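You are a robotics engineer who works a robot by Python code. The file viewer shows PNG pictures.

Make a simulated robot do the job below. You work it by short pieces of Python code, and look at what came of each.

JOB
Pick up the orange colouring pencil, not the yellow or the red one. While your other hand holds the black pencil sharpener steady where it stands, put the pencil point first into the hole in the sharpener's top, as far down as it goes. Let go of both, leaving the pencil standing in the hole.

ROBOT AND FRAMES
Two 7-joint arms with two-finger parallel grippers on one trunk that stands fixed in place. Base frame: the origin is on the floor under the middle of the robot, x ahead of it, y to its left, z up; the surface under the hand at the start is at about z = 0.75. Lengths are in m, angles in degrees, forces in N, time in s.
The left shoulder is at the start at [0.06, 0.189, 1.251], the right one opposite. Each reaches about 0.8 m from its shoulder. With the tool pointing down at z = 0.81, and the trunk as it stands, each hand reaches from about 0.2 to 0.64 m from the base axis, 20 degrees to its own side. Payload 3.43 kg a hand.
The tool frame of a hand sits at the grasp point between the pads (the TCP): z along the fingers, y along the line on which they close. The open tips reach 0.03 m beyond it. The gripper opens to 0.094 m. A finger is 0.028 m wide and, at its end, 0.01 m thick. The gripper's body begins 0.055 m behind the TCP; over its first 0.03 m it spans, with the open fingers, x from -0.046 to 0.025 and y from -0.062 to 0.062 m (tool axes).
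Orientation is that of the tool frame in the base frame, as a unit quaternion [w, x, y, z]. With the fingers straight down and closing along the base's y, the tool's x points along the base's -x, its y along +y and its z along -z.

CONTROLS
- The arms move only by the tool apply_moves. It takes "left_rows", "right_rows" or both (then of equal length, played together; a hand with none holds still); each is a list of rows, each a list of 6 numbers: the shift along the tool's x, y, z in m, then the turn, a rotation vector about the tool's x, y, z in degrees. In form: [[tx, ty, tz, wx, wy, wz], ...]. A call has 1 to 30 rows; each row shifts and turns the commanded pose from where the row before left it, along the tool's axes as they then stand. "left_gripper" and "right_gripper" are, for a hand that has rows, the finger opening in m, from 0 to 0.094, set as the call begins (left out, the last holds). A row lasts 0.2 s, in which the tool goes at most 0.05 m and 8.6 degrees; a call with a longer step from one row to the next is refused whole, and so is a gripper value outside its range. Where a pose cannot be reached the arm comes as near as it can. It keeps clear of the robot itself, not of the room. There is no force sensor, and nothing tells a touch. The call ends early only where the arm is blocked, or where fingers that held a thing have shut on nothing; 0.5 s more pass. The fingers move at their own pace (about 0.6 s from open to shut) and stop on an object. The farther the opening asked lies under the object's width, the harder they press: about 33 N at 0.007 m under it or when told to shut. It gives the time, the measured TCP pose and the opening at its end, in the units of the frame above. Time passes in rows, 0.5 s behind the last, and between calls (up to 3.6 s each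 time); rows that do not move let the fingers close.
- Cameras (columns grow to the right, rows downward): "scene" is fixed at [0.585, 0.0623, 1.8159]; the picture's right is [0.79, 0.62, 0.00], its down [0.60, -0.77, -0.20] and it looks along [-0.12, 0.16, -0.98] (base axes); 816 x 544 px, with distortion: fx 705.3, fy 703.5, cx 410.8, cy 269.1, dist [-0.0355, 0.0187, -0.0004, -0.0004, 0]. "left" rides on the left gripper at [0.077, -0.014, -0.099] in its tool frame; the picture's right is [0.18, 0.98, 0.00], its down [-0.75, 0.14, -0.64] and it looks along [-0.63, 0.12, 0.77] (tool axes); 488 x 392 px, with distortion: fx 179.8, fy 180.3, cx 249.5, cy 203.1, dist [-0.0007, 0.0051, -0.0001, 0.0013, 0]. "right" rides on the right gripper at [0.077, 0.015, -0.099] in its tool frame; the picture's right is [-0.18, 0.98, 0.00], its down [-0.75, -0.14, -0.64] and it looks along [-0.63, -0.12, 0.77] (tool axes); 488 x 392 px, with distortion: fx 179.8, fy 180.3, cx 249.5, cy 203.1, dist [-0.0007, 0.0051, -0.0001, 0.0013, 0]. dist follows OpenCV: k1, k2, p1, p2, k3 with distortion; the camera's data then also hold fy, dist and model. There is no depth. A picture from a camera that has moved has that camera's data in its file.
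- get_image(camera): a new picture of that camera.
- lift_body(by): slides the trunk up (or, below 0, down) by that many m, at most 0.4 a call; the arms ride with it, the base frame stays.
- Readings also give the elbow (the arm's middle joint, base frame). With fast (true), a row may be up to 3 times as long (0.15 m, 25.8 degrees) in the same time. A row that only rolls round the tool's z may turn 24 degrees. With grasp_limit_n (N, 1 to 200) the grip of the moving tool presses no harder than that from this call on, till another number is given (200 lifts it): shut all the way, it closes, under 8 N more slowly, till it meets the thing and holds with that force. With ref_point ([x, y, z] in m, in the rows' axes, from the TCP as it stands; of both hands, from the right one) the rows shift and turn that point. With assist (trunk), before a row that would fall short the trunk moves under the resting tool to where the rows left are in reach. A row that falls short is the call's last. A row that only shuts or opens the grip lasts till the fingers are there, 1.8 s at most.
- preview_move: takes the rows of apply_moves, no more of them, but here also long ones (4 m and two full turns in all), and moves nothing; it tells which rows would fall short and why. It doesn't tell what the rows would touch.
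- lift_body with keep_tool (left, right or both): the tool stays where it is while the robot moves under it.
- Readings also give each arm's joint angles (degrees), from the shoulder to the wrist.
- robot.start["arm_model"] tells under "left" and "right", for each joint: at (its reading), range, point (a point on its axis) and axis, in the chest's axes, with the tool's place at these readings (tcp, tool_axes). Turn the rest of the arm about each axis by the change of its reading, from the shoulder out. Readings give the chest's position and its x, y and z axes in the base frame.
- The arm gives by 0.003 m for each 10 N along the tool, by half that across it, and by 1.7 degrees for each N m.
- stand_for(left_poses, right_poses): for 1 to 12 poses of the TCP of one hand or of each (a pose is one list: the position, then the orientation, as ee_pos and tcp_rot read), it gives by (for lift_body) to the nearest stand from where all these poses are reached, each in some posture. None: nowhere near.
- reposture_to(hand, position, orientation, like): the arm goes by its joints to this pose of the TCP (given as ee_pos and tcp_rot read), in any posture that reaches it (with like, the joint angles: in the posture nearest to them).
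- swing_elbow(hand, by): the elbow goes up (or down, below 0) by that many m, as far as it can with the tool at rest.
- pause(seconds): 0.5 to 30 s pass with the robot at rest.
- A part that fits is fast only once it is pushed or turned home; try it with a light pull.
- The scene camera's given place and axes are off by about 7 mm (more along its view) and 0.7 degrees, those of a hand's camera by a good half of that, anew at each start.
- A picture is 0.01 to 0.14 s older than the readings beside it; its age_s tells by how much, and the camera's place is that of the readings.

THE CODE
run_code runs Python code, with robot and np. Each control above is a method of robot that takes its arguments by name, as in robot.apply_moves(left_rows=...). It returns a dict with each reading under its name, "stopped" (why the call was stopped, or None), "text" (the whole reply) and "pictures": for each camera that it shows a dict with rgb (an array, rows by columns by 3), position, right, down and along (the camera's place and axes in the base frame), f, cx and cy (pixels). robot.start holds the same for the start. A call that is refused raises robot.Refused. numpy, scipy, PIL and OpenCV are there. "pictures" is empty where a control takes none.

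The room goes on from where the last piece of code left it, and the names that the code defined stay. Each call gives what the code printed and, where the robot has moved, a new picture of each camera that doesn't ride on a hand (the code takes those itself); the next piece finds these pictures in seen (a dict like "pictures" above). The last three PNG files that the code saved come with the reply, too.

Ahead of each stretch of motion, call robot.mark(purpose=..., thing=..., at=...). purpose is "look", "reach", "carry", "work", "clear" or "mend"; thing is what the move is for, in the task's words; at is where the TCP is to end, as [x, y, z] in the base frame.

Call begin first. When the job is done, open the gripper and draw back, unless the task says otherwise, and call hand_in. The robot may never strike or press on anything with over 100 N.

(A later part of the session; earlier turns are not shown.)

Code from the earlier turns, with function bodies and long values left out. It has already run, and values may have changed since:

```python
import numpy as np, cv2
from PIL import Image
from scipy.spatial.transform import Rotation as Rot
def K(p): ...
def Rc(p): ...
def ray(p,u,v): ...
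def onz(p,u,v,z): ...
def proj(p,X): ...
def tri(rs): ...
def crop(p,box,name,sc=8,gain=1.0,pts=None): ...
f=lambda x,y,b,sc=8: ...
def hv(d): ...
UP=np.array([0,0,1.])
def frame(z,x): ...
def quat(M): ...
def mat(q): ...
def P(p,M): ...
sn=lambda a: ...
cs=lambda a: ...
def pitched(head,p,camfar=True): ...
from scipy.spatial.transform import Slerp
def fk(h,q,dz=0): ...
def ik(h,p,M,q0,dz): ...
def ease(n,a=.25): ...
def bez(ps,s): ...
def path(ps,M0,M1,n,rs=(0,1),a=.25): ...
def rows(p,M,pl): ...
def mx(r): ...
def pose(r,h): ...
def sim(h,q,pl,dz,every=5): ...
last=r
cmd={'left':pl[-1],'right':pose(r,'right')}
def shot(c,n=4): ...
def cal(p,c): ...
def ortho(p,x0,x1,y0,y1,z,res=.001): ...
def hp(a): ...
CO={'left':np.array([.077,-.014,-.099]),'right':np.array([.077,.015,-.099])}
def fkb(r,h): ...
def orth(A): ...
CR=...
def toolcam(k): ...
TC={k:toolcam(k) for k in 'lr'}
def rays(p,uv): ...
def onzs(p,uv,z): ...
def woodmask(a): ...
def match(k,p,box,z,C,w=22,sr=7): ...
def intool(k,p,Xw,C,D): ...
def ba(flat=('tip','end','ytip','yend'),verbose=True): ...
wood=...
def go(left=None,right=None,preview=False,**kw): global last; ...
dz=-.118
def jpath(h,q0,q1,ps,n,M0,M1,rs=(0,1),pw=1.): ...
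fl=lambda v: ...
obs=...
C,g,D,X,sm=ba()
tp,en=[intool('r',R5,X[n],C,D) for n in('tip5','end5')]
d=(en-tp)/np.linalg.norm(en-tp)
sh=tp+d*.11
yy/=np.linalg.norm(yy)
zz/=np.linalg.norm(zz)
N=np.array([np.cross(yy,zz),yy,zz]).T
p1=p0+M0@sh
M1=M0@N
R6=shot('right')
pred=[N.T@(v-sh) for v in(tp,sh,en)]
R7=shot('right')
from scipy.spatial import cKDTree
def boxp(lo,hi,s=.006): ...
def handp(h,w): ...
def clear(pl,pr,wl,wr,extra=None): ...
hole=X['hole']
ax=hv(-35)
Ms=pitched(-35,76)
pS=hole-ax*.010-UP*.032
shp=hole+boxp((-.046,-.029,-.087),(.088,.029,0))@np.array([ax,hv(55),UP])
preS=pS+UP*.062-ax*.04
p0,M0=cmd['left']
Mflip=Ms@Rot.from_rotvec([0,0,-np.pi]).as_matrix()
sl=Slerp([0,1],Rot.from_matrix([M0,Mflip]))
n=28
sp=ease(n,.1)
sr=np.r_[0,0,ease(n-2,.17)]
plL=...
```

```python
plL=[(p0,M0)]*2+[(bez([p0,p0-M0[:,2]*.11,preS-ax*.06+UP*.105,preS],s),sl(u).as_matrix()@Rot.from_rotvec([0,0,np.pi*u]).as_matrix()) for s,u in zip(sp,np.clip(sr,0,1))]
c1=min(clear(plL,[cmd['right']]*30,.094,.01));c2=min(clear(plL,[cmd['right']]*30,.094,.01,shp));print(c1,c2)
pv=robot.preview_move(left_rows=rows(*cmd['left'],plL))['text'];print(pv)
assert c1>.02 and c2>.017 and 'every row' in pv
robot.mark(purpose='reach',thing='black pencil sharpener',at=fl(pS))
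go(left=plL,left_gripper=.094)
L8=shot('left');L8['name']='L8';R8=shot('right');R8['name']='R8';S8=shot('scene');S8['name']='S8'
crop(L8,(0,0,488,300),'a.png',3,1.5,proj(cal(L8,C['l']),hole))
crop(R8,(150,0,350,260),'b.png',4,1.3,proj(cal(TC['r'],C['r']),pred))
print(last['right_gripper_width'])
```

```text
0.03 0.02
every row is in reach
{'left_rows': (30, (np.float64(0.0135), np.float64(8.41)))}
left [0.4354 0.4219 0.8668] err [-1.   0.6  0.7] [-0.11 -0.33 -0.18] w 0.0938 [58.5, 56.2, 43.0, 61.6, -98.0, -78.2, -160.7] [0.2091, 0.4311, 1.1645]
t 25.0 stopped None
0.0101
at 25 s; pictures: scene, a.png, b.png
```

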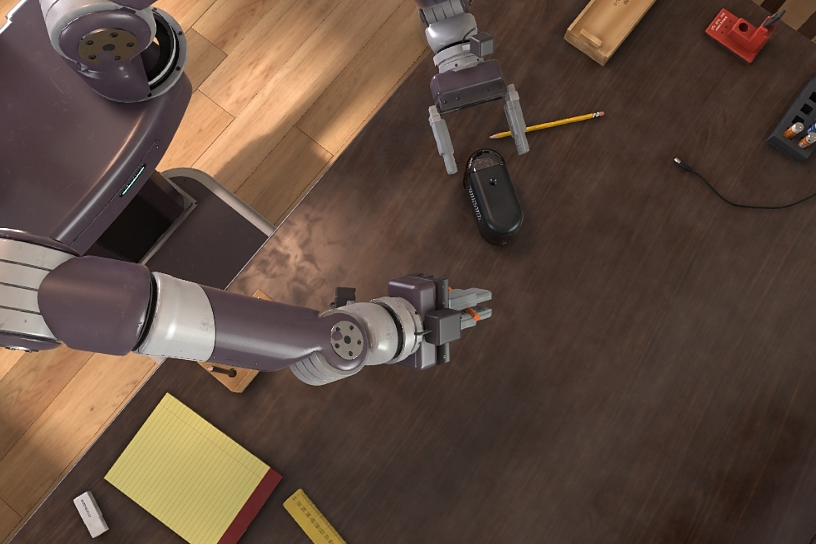

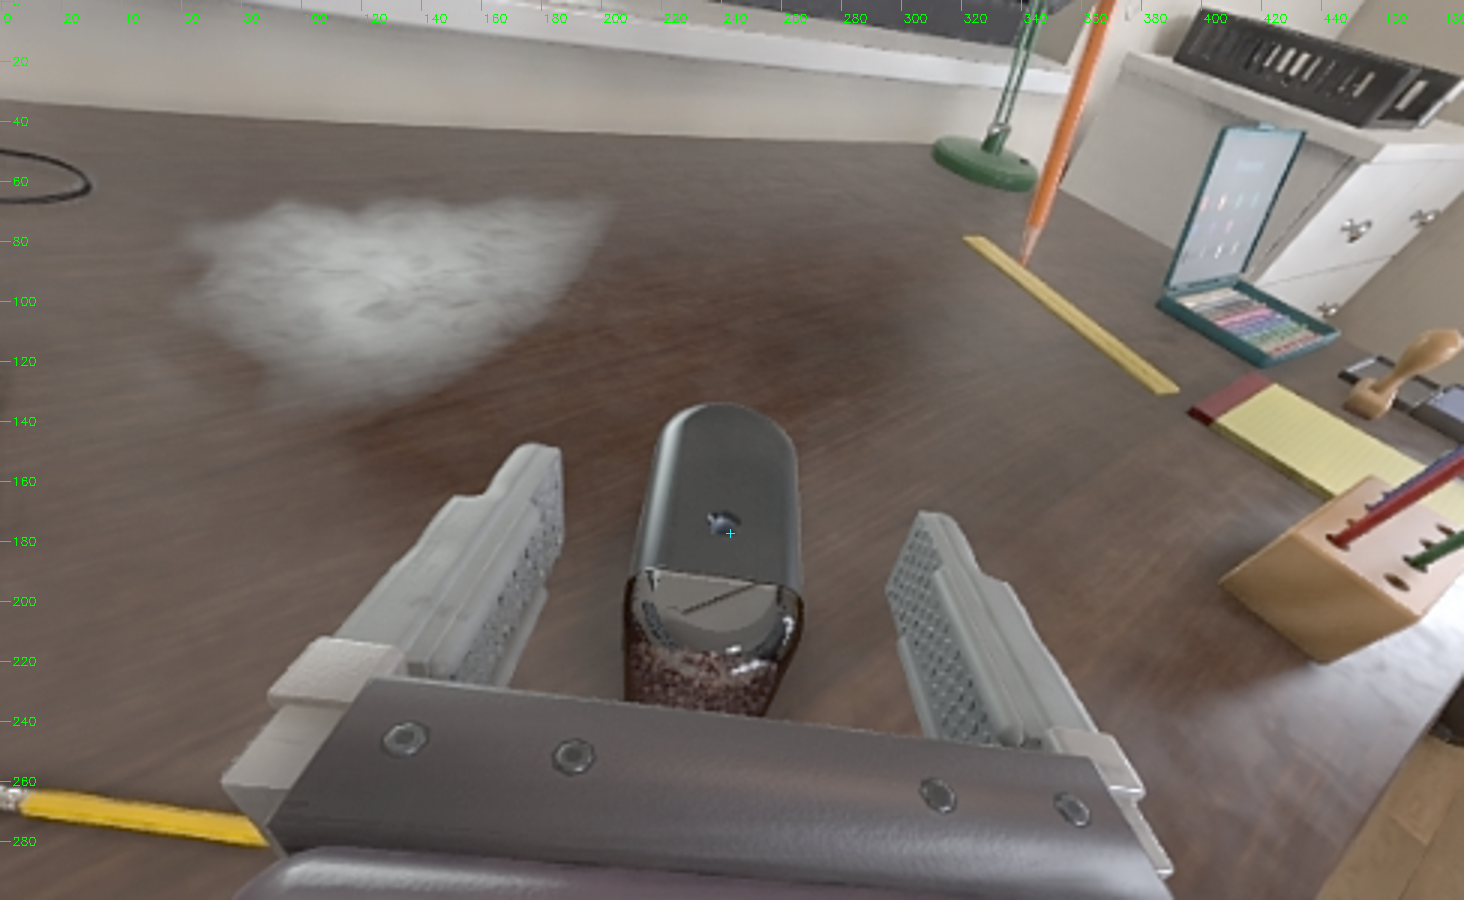

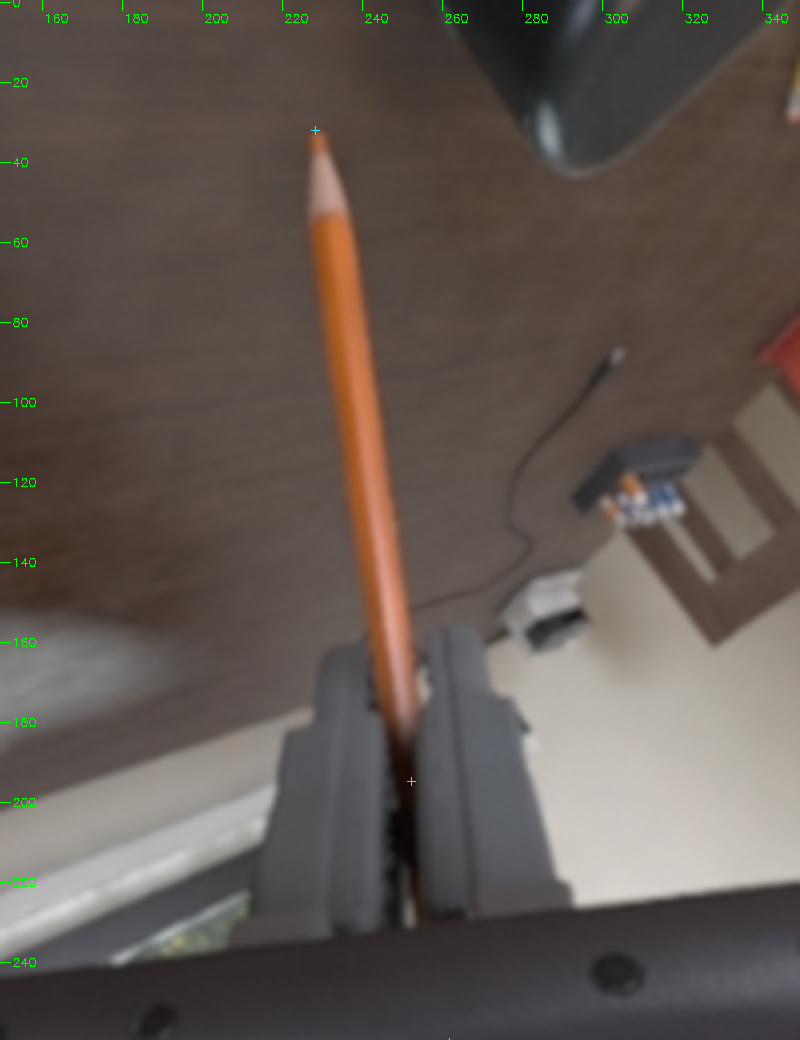

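```python
crop(L8,(195,125,285,230),'a.png',10,1.6)
crop(S8,(425,135,545,255),'b.png',9,1.8,proj(cal(S8,C['s']),[L8['tcp'][0]+L8['tcp'][1]@[.014,y,.03] for y in(-.0475,.0475)]))
crop(L8,(325,0,385,100),'c.png',10,1.2,proj(cal(L8,C['l']),[X['tip5'],(X['tip5']+X['end5'])/2]))
print(L8['position']-L8['tcp'][1]@CO['left'],fkb(last,'left')[0])
```

```text
[0.4362 0.4215 0.8678] [0.4355 0.421  0.8685]
at 25 s; pictures: a.png, b.png, c.png
```

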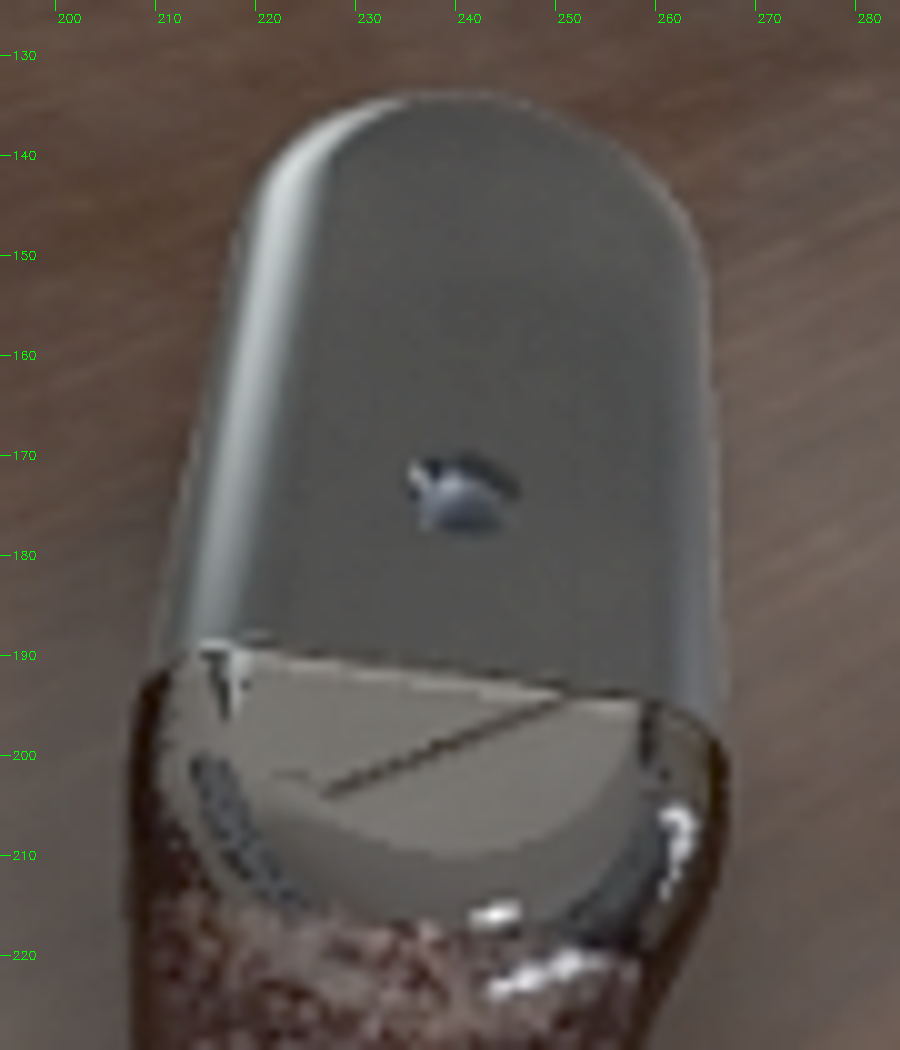

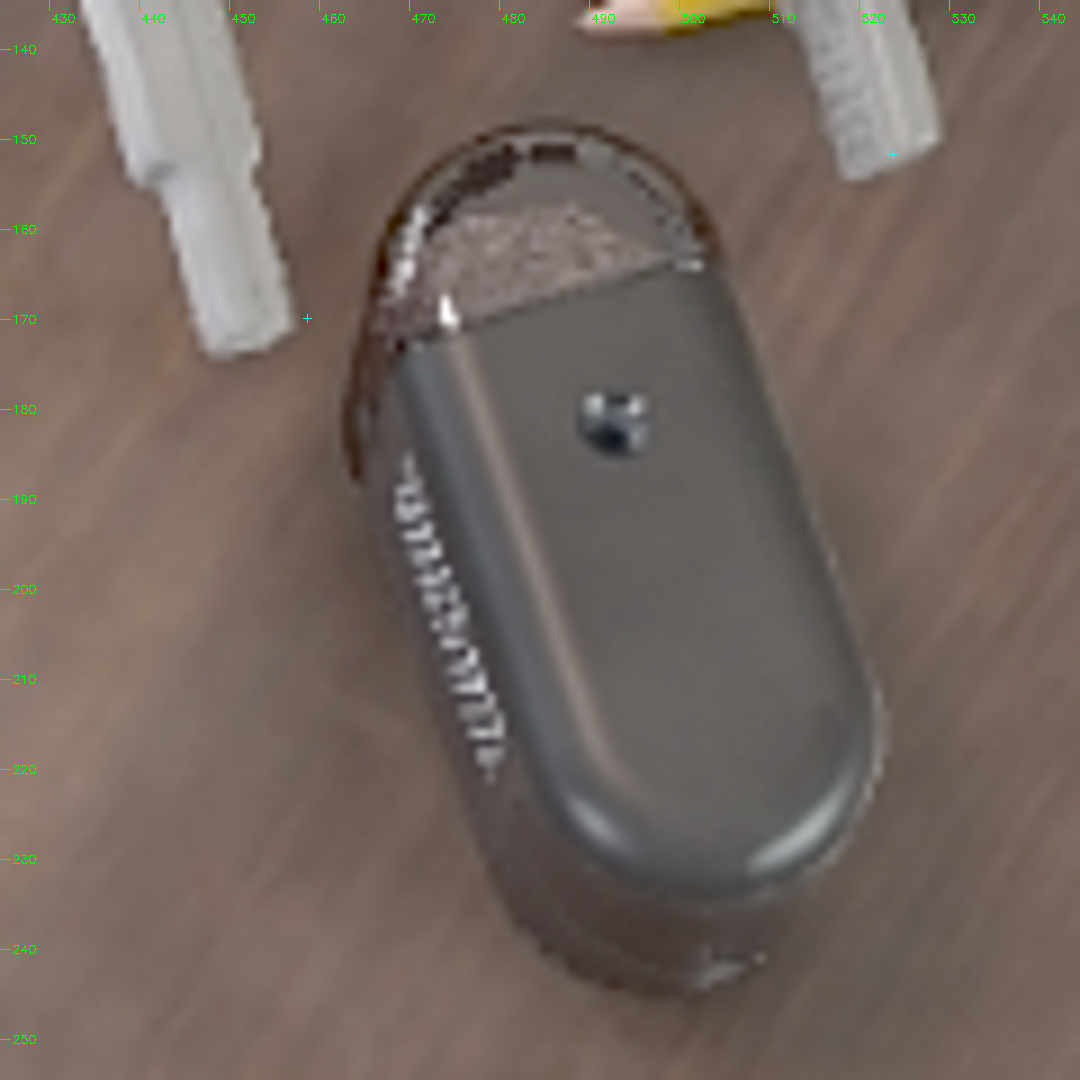

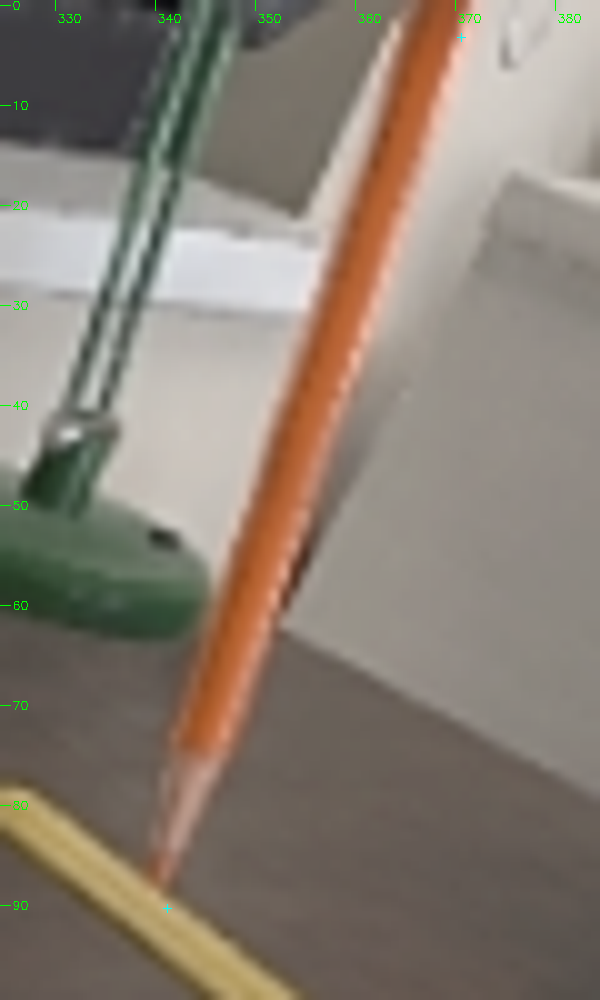

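```python
obs+=[('l',L8,'hole',(240.7,174),.4),('l',L8,'tip8',(340.2,88.6),.6),('r',R8,'tip8',(229,32.5),.6)]
wood.append(match('l',L8,(.3,.7,.15,.65),g[2],C));print(len(wood[-1][2]))
C,g,D,X,sm=ba()
c8=cal(L8,C['l']+D['L8']);hole=X['hole'];B=np.array([ax,hv(55),UP])
for nm,uv,dzz in(('l1',(218,150),.008),('l2',(210,186),.008),('r1',(265.3,154),.008),('r2',(267,194),.008),('seam1',(219,189.4),0),('seam2',(257,195),0),('back',(241,133.6),.003),('front',(237,218),.004),('hl',(235.2,173),0),('hr',(246.4,174.6),0)):
    print(nm,(B@(onz(c8,*uv,hole[2]-dzz)-hole)*1000).round(1))
ht=intool('l',L8,hole,C,D);print(ht,B@cmd['left'][1]@ht)
print(intool('r',R8,X['tip8'],C,D),pred)
```

```text
17
l [ 2.5 -0.3 -0.6] [-0.38  0.13  0.14]
r [-3.   2.4 -3.7] [-0.23  0.32 -0.19]
s [ 3.8  4.8 15.5] [ 0.3  -0.06 -0.31]
L0 [ 0.1  0.2 -0.2] [ 0.06 -0.04  0.02]
L1 [-0.3  0.8  0.6] [-0.02 -0.02  0.06]
L2 [0.1 0.3 0.1] [-0.07 -0.03 -0.03]
L3 [0.3 0.1 0.5] [-0.01  0.04 -0.04]
L5 [-0.1 -0.2 -0.1] [ 0.01 -0.   -0.  ]
L8 [ 1.1  1.4 -0.3] [-0.14  0.12  0.02]
R0 [0.1 0.  0. ] [-0.01  0.01  0.  ]
R2 [ 0.1  0.1 -0.4] [-0.02  0.05 -0.05]
R5 [0.2 0.1 0.1] [-0.01  0.01  0.01]
R8 [-0.  -0.1 -0.1] [ 0.01 -0.   -0.  ]
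g [ 0.0004 -0.0005  0.7497] [0.0002 0.0006 0.0009]
end [0.7313 0.0959 0.7535] [0.0011 0.0009 0.001 ]
end5 [0.5801 0.1897 1.0295] [0.0009 0.0008 0.0011]
hole [0.4782 0.3929 0.8368] [0.0008 0.0006 0.001 ]
tip [0.5962 0.1795 0.7536] [0.0008 0.0005 0.001 ]
tip5 [0.5221 0.2214 0.8849] [0.0011 0.0009 0.0009]
tip8 [0.5214 0.2214 0.8849] [0.0009 0.0011 0.0009]
yend [0.5358 0.6216 0.7535] [0.0011 0.001  0.001 ]
ytip [0.4182 0.4759 0.7535] [0.0011 0.001  0.001 ]
[-0.   0.3  0.4  0.3 -0.3  0.2  0.5 -0.1  0.  -0.6 -0.5 -0.5 -0.1  0.4
  0.1 -0.4  0.9  0.8 -0.1  0.2  0.6  0.3 -0.2 -0.3  0.3  0.  -0.2 -0.1
 -0.  -0.6  0.1  0.3  0.1  0.1 -0.1 -0.1  0.  -0.  -0.   0.   0.3  0.1
 -0.1 -0.1 -0.  -0.  -0.6 -0.3 -0.1 -0.  -0.1  0.2  0.1  0.8  0.7 -0.4
 -0.5 -1.  -0.1  0.2  0.3  0.7  0.5  0.5  0.2  0.7  1.1 -0.8 -1.4 -0.8
 -0.3 -0.3] wood rms 0.38412089874057814
l1 [40.8 28.3 -8. ]
l2 [-14.6  28.4  -8. ]
r1 [ 48.2 -28.2  -8. ]
r2 [-14.3 -29.   -8. ]
seam1 [-23.7  18.7   0. ]
seam2 [-24. -17.   0.]
back [73.3  4.2 -3. ]
front [-49.2  -0.4  -4. ]
hl [0.3 5.7 0. ]
hr [ 0.4 -5.7  0. ]
[-0.017  -0.0022  0.058 ] [ 0.0521  0.0022 -0.0305]
[0.0894 0.0005 0.0612] [array([0.0898, 0.    , 0.0635]), array([0., 0., 0.]), array([-0.0398,  0.    , -0.0281])]
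at 25 s; pictures: none, as the robot has not moved
```

```python
p0,M0=cmd['left'];p1=p0+B.T@[.0521-.013,.002,-.0305-.032]
go(left=path([p0,(p0+p1)/2-UP*.012-ax*.008,p1],M0,M0,6),grasp_limit_n=25)
L9=shot('left');L9['name']='L9'
crop(L9,(100,60,400,260),'a.png',4,1.5,proj(cal(L9,C['l']+D['L8']),hole))
```

```text
{'left_rows': (6, (np.float64(0.0178), np.float64(0.0)))}
left [0.4687 0.4014 0.8037] err [-0.9  0.9  0.1] [-0.15 -0.15 -0.24] w 0.0938 [53.1, 70.5, 39.7, 50.9, -92.9, -76.5, -160.7] [0.2293, 0.4172, 1.0994]
t 26.6 stopped None
at 27 s; pictures: scene, a.png
```

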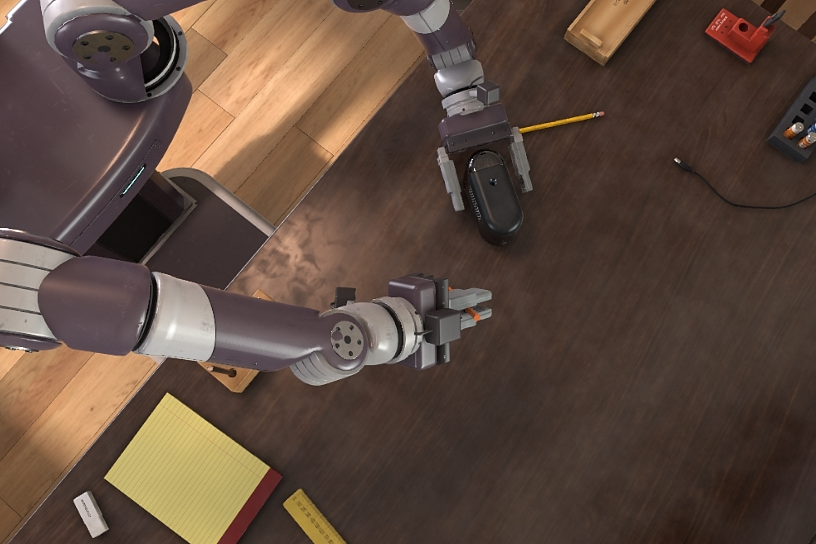

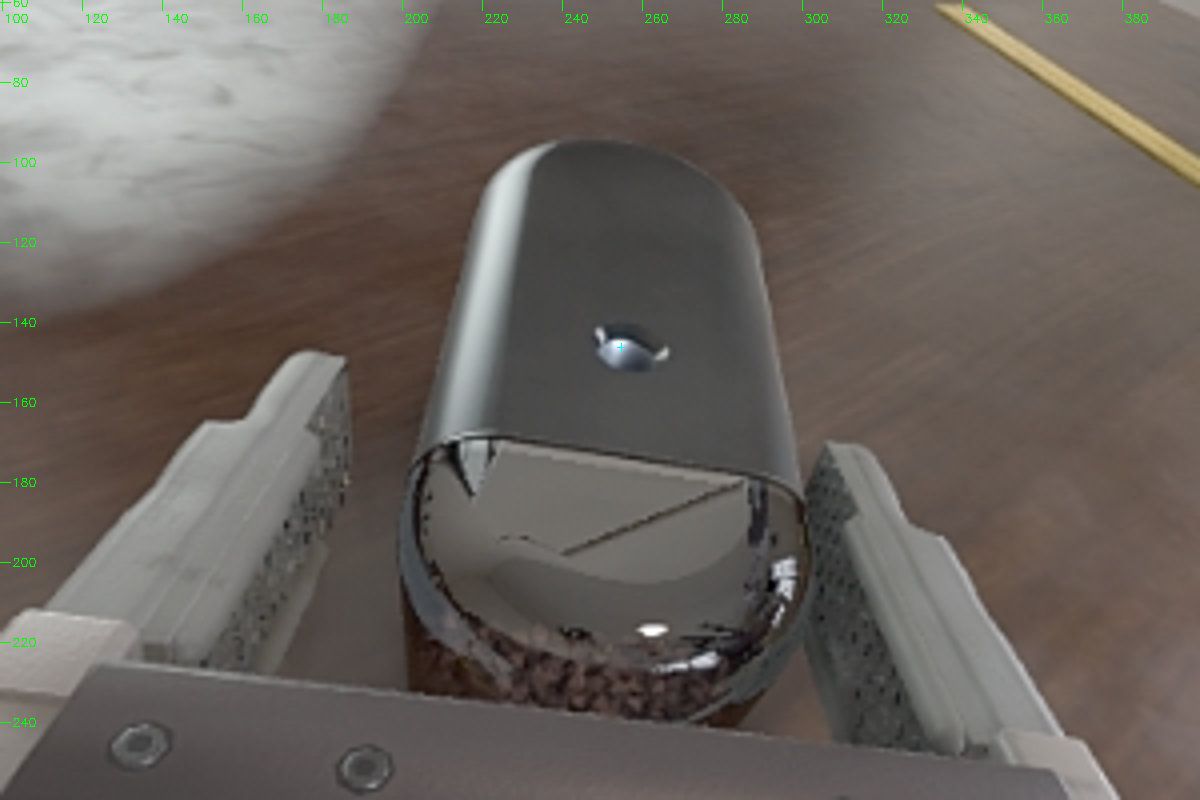

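```python
obs+=[('l',L9,'hole',(257,146.4),.4)]
C,g,D,X,sm=ba(verbose=False);hole=X['hole'];ht=intool('l',L9,hole,C,D);print(hole,ht,D['L9'])
tipT=np.array([.0895,.0004,.062]);Mi=pitched(58,55,False)
errR=pose(last,'right')[0]-cmd['right'][0];print(errR)
hov=hole+UP*.016-Mi@tipT-errR
p0,M0=cmd['right']
plR=path([p0,(p0+hov)/2+UP*.025,hov],M0,Mi,12,rs=(0,.9))
print([(p+M@tipT).round(3).tolist() for p,M in plR])
pl_=(cmd['left'][0]+cmd['left'][1]@[0,ht[1],0],cmd['left'][1])
print(clear([pl_]*12,plR,.094,.01))
go(left=[pl_]*15,right=plR+[(hov-UP*h,Mi) for h in(.03,.05,.07)],preview=True)
```

```text
[0.4784 0.3929 0.8373] [0.0354 0.0013 0.0052] [ 0.0001  0.0008  0.0002 -0.0005  0.0001  0.    ]
[0.0002 0.0003 0.0022]
[[0.521, 0.226, 0.882], [0.518, 0.235, 0.882], [0.514, 0.25, 0.882], [0.509, 0.268, 0.881], [0.505, 0.287, 0.879], [0.501, 0.305, 0.876], [0.497, 0.324, 0.872], [0.493, 0.343, 0.867], [0.489, 0.362, 0.862], [0.484, 0.378, 0.856], [0.48, 0.389, 0.852], [0.478, 0.393, 0.851]]
[0.14, 0.133, 0.12, 0.106, 0.093, 0.081, 0.07, 0.062, 0.058, 0.058, 0.055, 0.052]
{'left_rows': (15, (np.float64(0.0013), np.float64(0.0))), 'right_rows': (15, (np.float64(0.03), np.float64(3.63)))}
every row is in reach
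at 27 s; pictures: scene
```

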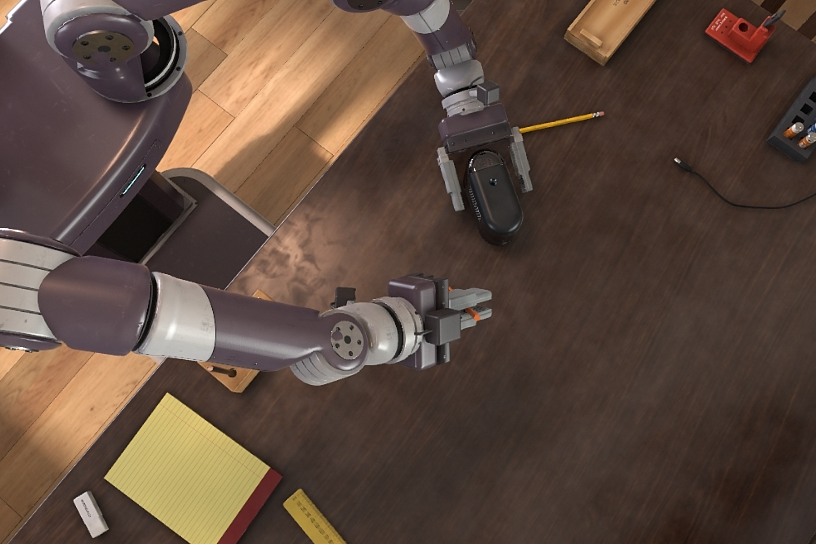

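```python
robot.mark(purpose='carry',thing='orange colouring pencil',at=fl(hov))
go(left=[pl_]*12,right=plR,left_gripper=0)
def shots(n):
    o=[shot(c) for c in('left','right','scene')]
    for p,k in zip(o,'LRS'):p['name']=k+str(n)
    return o
L10,R10,S10=shots(10)
crop(L10,(100,0,400,250),'a.png',4,1.5)
crop(R10,(100,0,400,250),'b.png',4,1.5)
```

```text
{'left_rows': (12, (np.float64(0.0013), np.float64(0.0))), 'right_rows': (12, (np.float64(0.0238), np.float64(3.63)))}
left [0.4682 0.401  0.8031] err [-0.6  1.6 -0.5] [-0.07 -0.27  0.  ] w 0.0648 [53.0, 70.0, 40.1, 51.4, -92.6, -76.3, -161.2] [0.2325, 0.4185, 1.1011]
right [0.4795 0.3947 0.9607] err [0.8 1.8 0.7] [ 0.06  0.03 -0.1 ] w 0.0101 [-53.2, 61.2, 20.3, 41.6, 63.3, 4.2, -66.0] [0.2419, 0.0522, 1.1981]
t 29.5 stopped None
at 29 s; pictures: scene, a.png, b.png
```

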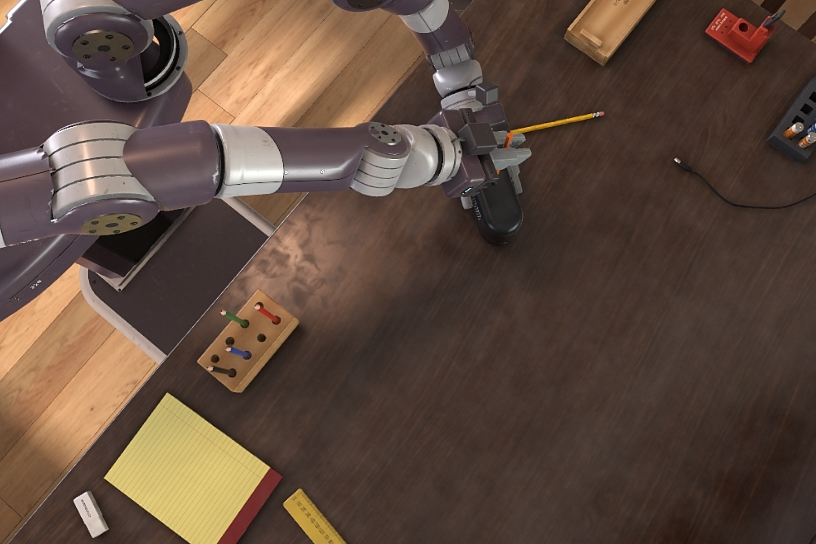

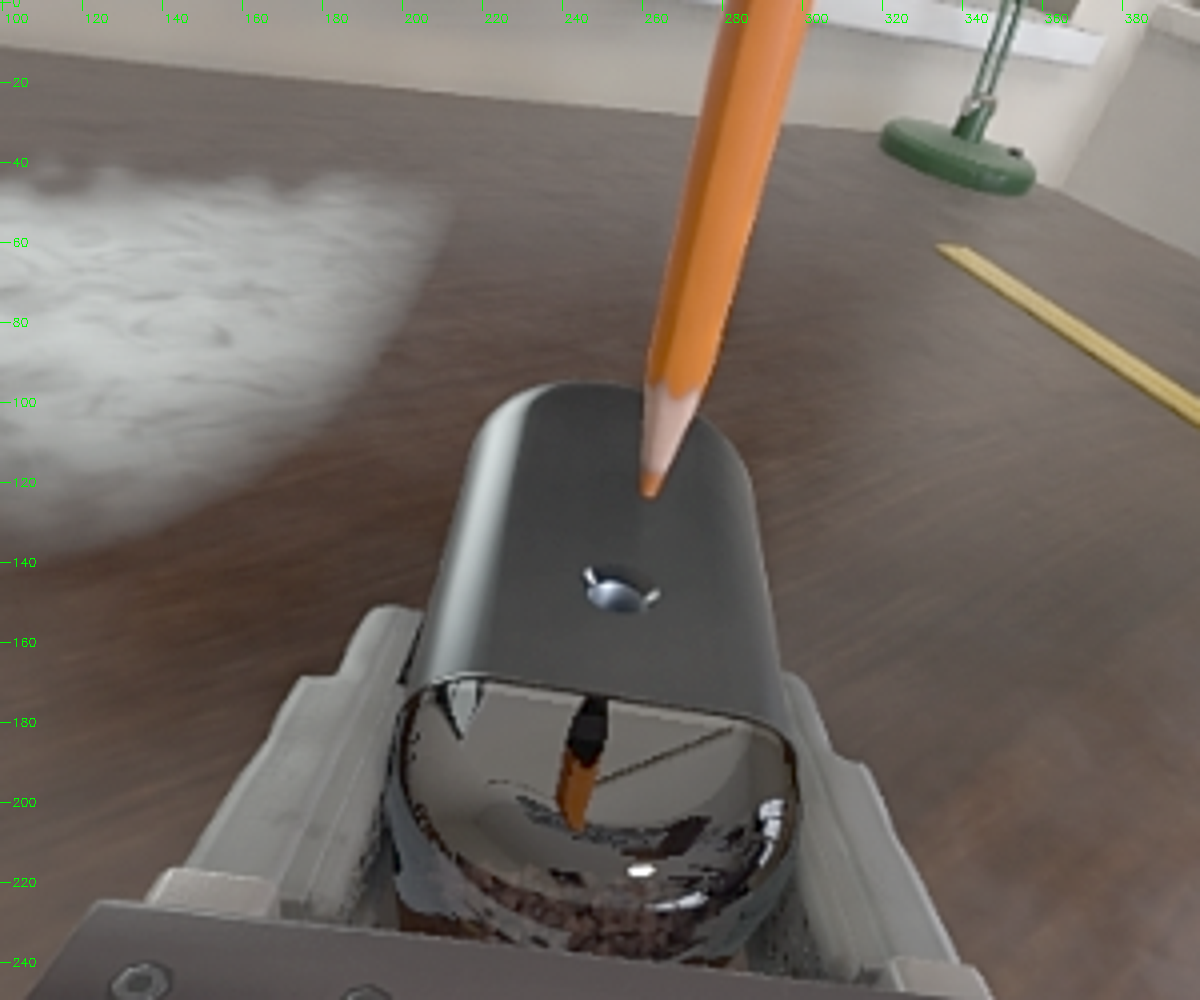

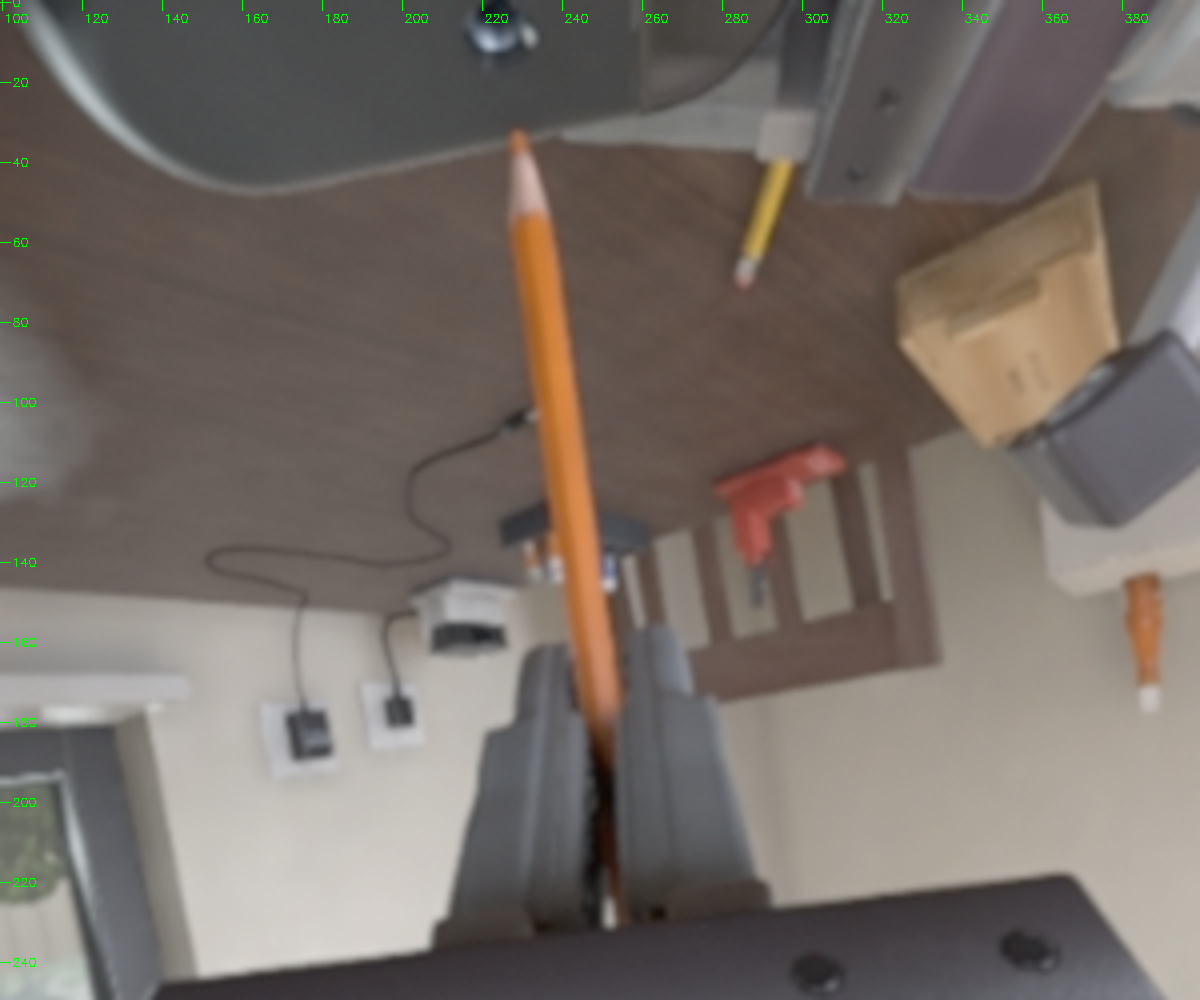

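```python
def centre(p,vs,guess,hw=18):
    a=p['rgb'].astype(float);o=(a[...,0]-a[...,2])/(a[...,0]+a[...,2]+1);out=[]
    for v in vs:
        u0=int(guess(v));s=np.clip((o[v,u0-hw:u0+hw]-.2)/.2,0,1);out.append((u0-hw+(s*np.arange(2*hw)).sum()/s.sum(),v))
    return np.array(out)
cl=centre(L10,range(2,92,3),lambda v:291-v*.245);cr=centre(R10,range(56,150,3),lambda v:232+(v-55)*.14,12)
def plane(c,uv):
    k=np.polyfit(uv[:,1],uv[:,0],1);print(k,np.std(np.polyval(k,uv[:,1])-uv[:,0]));d=rays(c,[(np.polyval(k,v),v) for v in(uv[0,1],uv[-1,1])]);n=np.cross(*d);return n/np.linalg.norm(n)
cL,cR=cal(L10,C['l']+D['L9']),cal(R10,C['r'])
dd=np.cross(plane(cL,cl),plane(cR,cr));dd/=dd[2];print('tilt deg (axis,side)',np.degrees(B@dd)[:2])
T,e1=tri([ray(cL,261.6,123.3),ray(cR,229,32.3)]);H,e2=tri([ray(cL,254.6,146.6),ray(cR,224.6,8.3)])
print(T,e1,H,e2,B@(T-H)*1000)
crop(L10,(230,100,290,165),'a.png',14,1.5,[(261.6,123.3),(254.6,146.6)]+list(proj(cL,[H+.0057*hv(a) for a in range(0,360,30)])))
crop(R10,(200,0,260,60),'b.png',14,1.5,[(229,32.3),(224.6,8.3)]+list(proj(cR,[H+.0057*hv(a) for a in range(0,360,30)])))
```

```text
[ -0.2431 292.0009] 0.12523739635860784
[  0.1323 225.4559] 0.5723987552143197
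tilt deg (axis,side) [0.7432 0.3867]
[0.4787 0.3927 0.8517] [np.float64(0.0006487106778939204), np.float64(0.0006487106778939097)] [0.4796 0.393  0.836 ] [np.float64(0.0007199594052248153), np.float64(0.0007199594052250375)] [-0.5933 -0.6876 15.6098]
at 29 s; pictures: a.png, b.png
```

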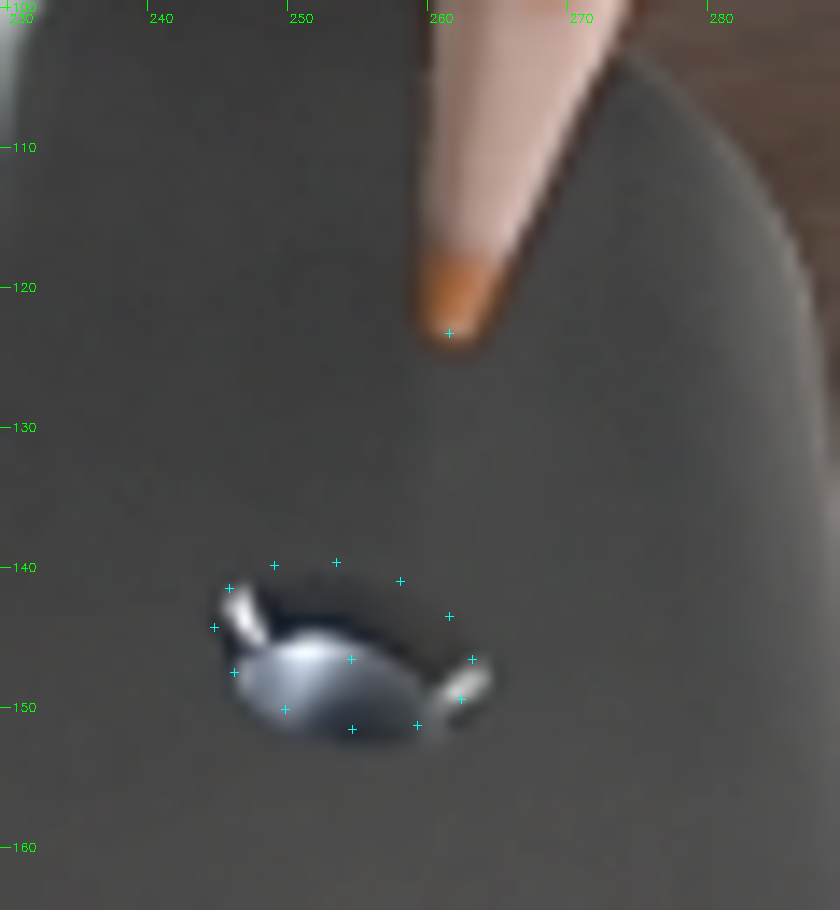

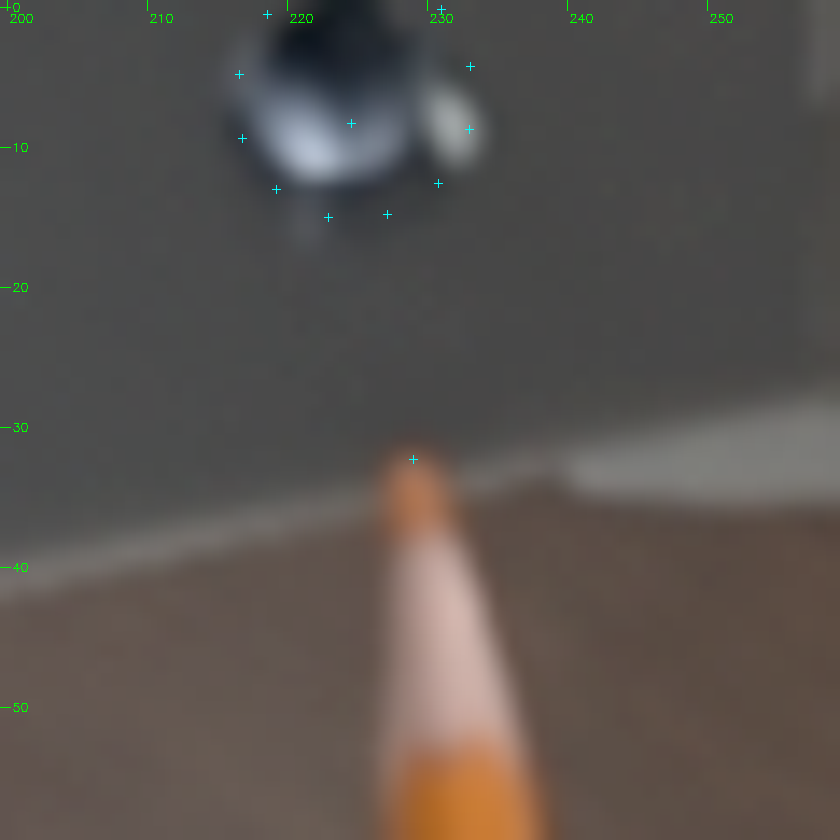

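```python
p0,M0=cmd['right'];tip0=p0+M0@tipT
dv=UP+B.T@np.radians([.45,.35,0]);Rfix=Rot.from_rotvec(np.cross(dv,UP)).as_matrix();M1=Rfix@M0
tipH=tip0+B.T@[.0006,.0007,-.0156]
p1=tipH-UP*.024-M1@tipT
robot.mark(purpose='work',thing='orange colouring pencil into the sharpener hole',at=fl(p1))
pl=[]
for s in ease(8):
    u=min(1,s*4);M=Slerp([0,1],Rot.from_matrix([M0,M1]))(u).as_matrix()
    tp_=tip0+(tipH-tip0)*[u,u,0]-UP*(.0396*s);pl.append((tp_-M@tipT,M))
go(right=pl)
L11,R11,S11=shots(11)
def show(Ls,Rs,Ss):
    up=lambda p,b,s,g=1.5:np.array(Image.fromarray((255*(p['rgb']/255.)**(1/g)).astype(np.uint8)).crop(b).resize(((b[2]-b[0])*s,(b[3]-b[1])*s),Image.BICUBIC))
    Image.fromarray(np.hstack([up(p,(190,0,330,200),4) for p in Ls])).save('a.png')
    Image.fromarray(np.hstack([up(p,(170,0,310,230),4) for p in Rs])).save('b.png')
    Image.fromarray(np.hstack([up(p,(485,120,540,185),10) for p in Ss])).save('c.png')
show([L10,L11],[R10,R11],[S10,S11]);print(R11['position']-R10['position'],L11['position']-L10['position'])
```

```text
{'right_rows': (8, (np.float64(0.0066), np.float64(0.29)))}
right [0.4779 0.3942 0.9223] err [-0.7  1.1  1.9] [ 0.24  0.13 -0.01] w 0.0101 [-53.3, 65.2, 27.4, 30.3, 64.8, 4.0, -67.6] [0.2406, 0.0523, 1.1586]
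t 31.3 stopped None
[ 0.001   0.0028 -0.0405] [0.0001 0.0001 0.    ]
at 31 s; pictures: scene, a.png, b.png, c.png
```

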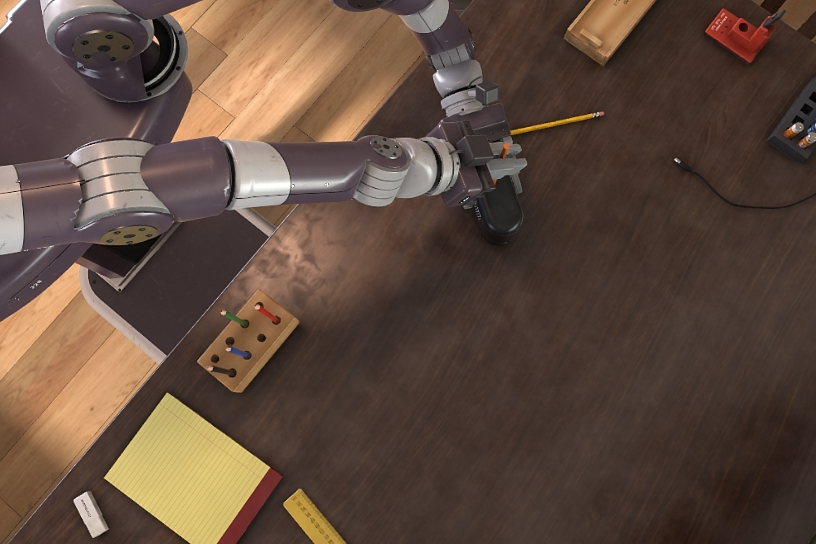

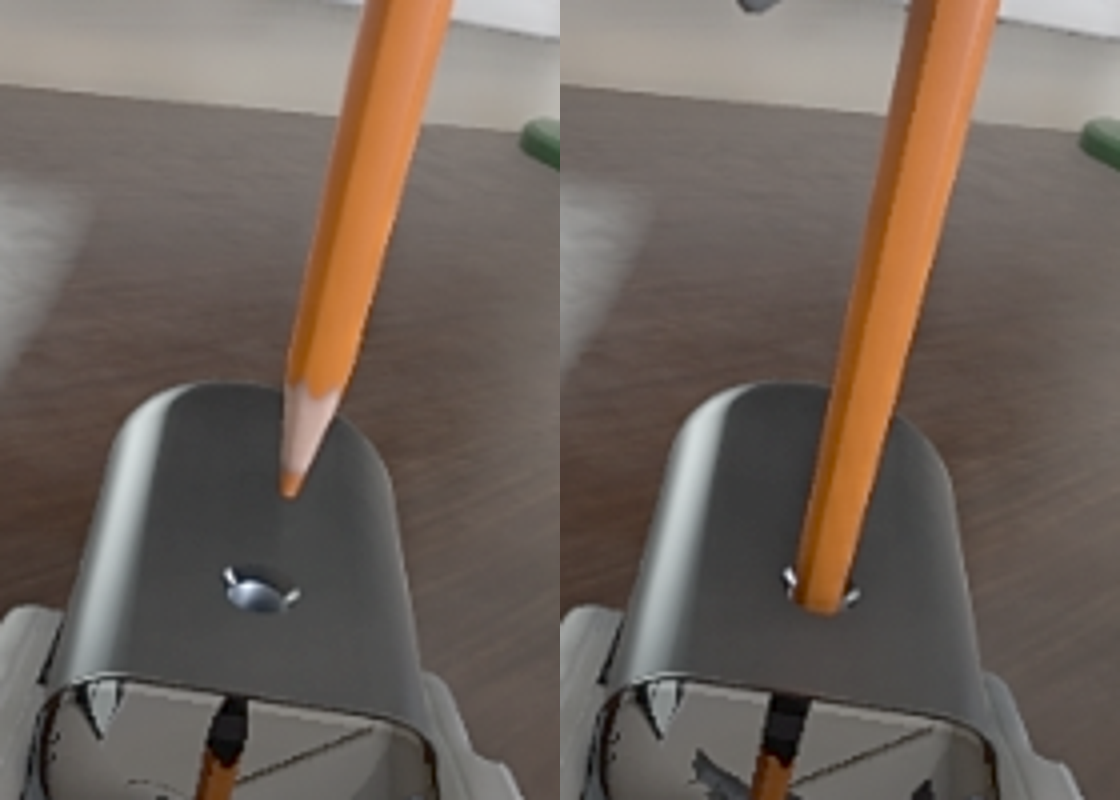

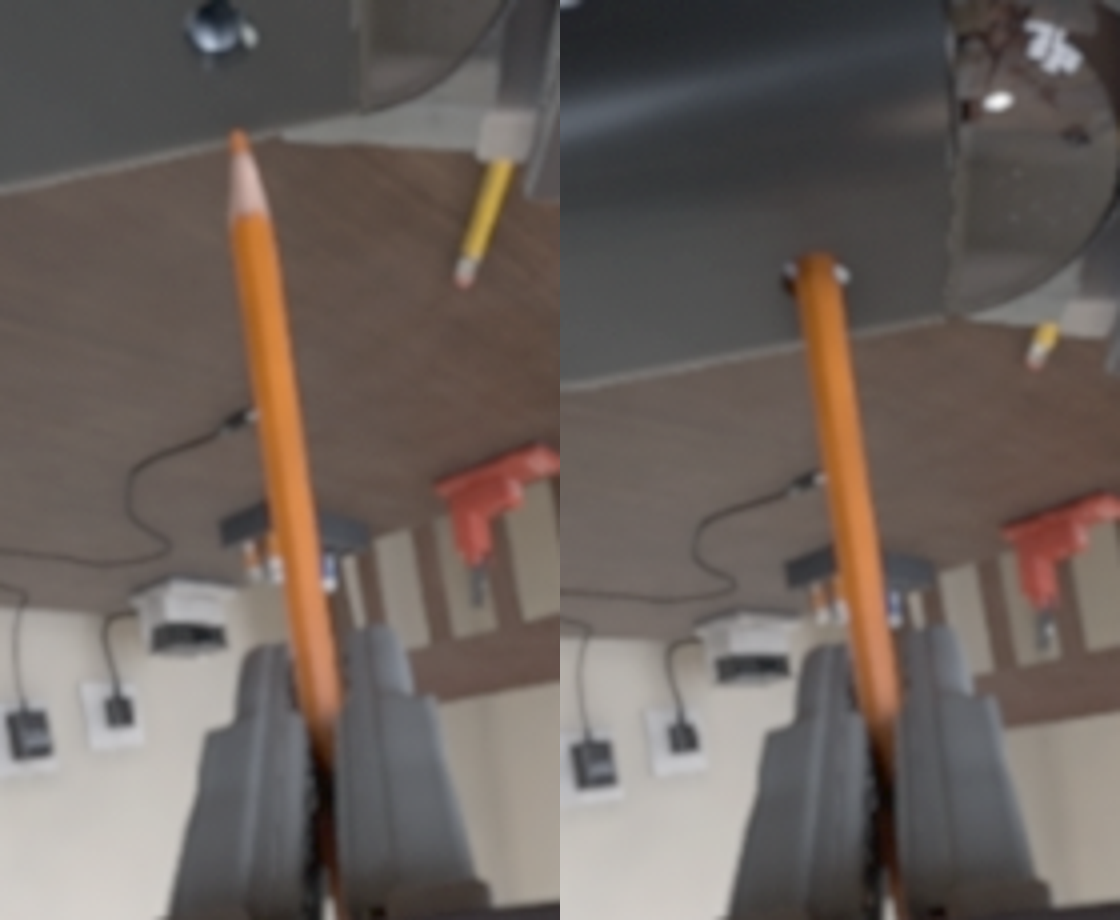

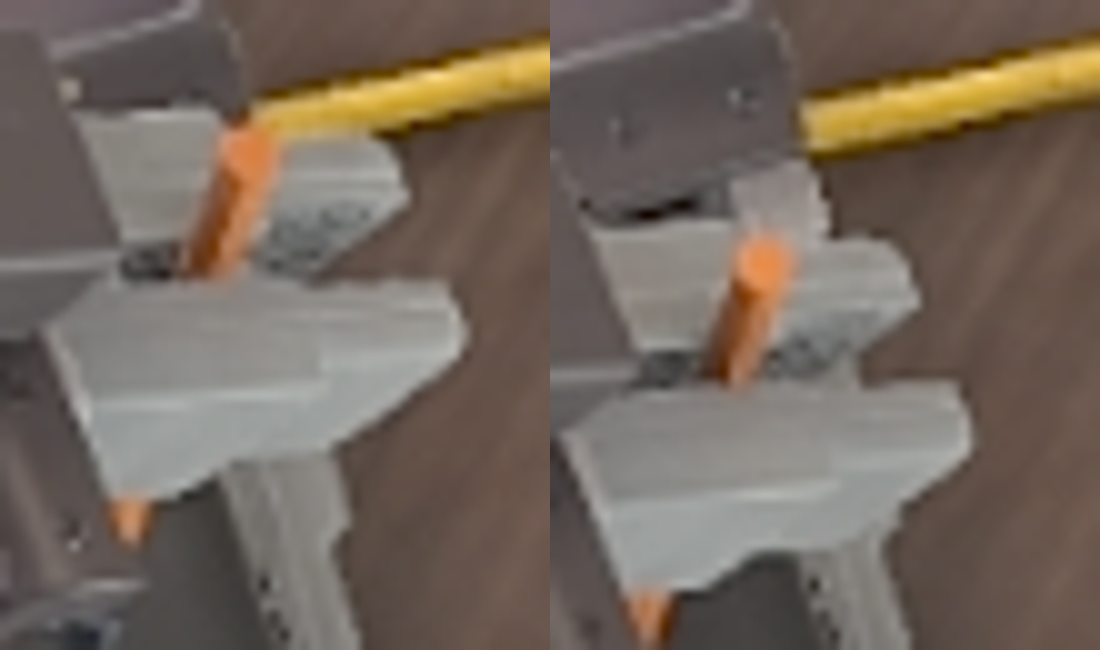

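```python
def endz(uv):
    zs=np.arange(.9,1.03,.0001);q=proj(cal(S10,C['s']),np.c_[np.full(len(zs),H[0]),np.full(len(zs),H[1]),zs]);d=np.linalg.norm(q-uv,axis=1);return round(zs[d.argmin()],4),(uv-q[d.argmin()]).round(1)
def findend(S):
    f=lambda p:cv2.resize(p['rgb'][120:185,485:540].astype(np.float32),None,fx=10,fy=10,interpolation=cv2.INTER_CUBIC)
    o=lambda a:np.clip(a[...,0]-a[...,2]-60,0,200)
    t=o(f(S11))[224:304,175:255];c=cv2.matchTemplate(o(f(S)),t,cv2.TM_CCOEFF_NORMED);i,j=np.unravel_index(c.argmax(),c.shape)
    return np.array([485+(j+40)/10-.5,120+(i+40)/10-.5])
p0,M0=cmd['right']
go(right=path([p0,p0-UP*.016],M0,M0,6))
L12,R12,S12=shots(12)
show([L11,L12],[R11,R12],[S11,S12]);print(R12['position']-R11['position'],L12['position']-L11['position'])
for S in(S10,S11,S12):print(findend(S),endz(findend(S)))
```

```text
{'right_rows': (6, (np.float64(0.0034), np.float64(0.0)))}
right [0.4788 0.3948 0.9115] err [0.2 1.7 7.1] [-0.02 -0.25 -0.25] w 0.0101 [-53.3, 68.0, 26.9, 28.0, 64.5, 3.7, -67.6] [0.2415, 0.0547, 1.1471]
t 32.8 stopped None
[-0.001  -0.0005 -0.0131] [-0.0002 -0.0002  0.    ]
[521.5 137.6] (np.float64(1.0154), array([10.9,  3.9]))
[530.1 137. ] (np.float64(1.0251), array([18.3,  6.5]))
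[534.4 134.8] (np.float64(1.0299), array([22. ,  5.9]))
at 33 s; pictures: scene, a.png, b.png, c.png
```

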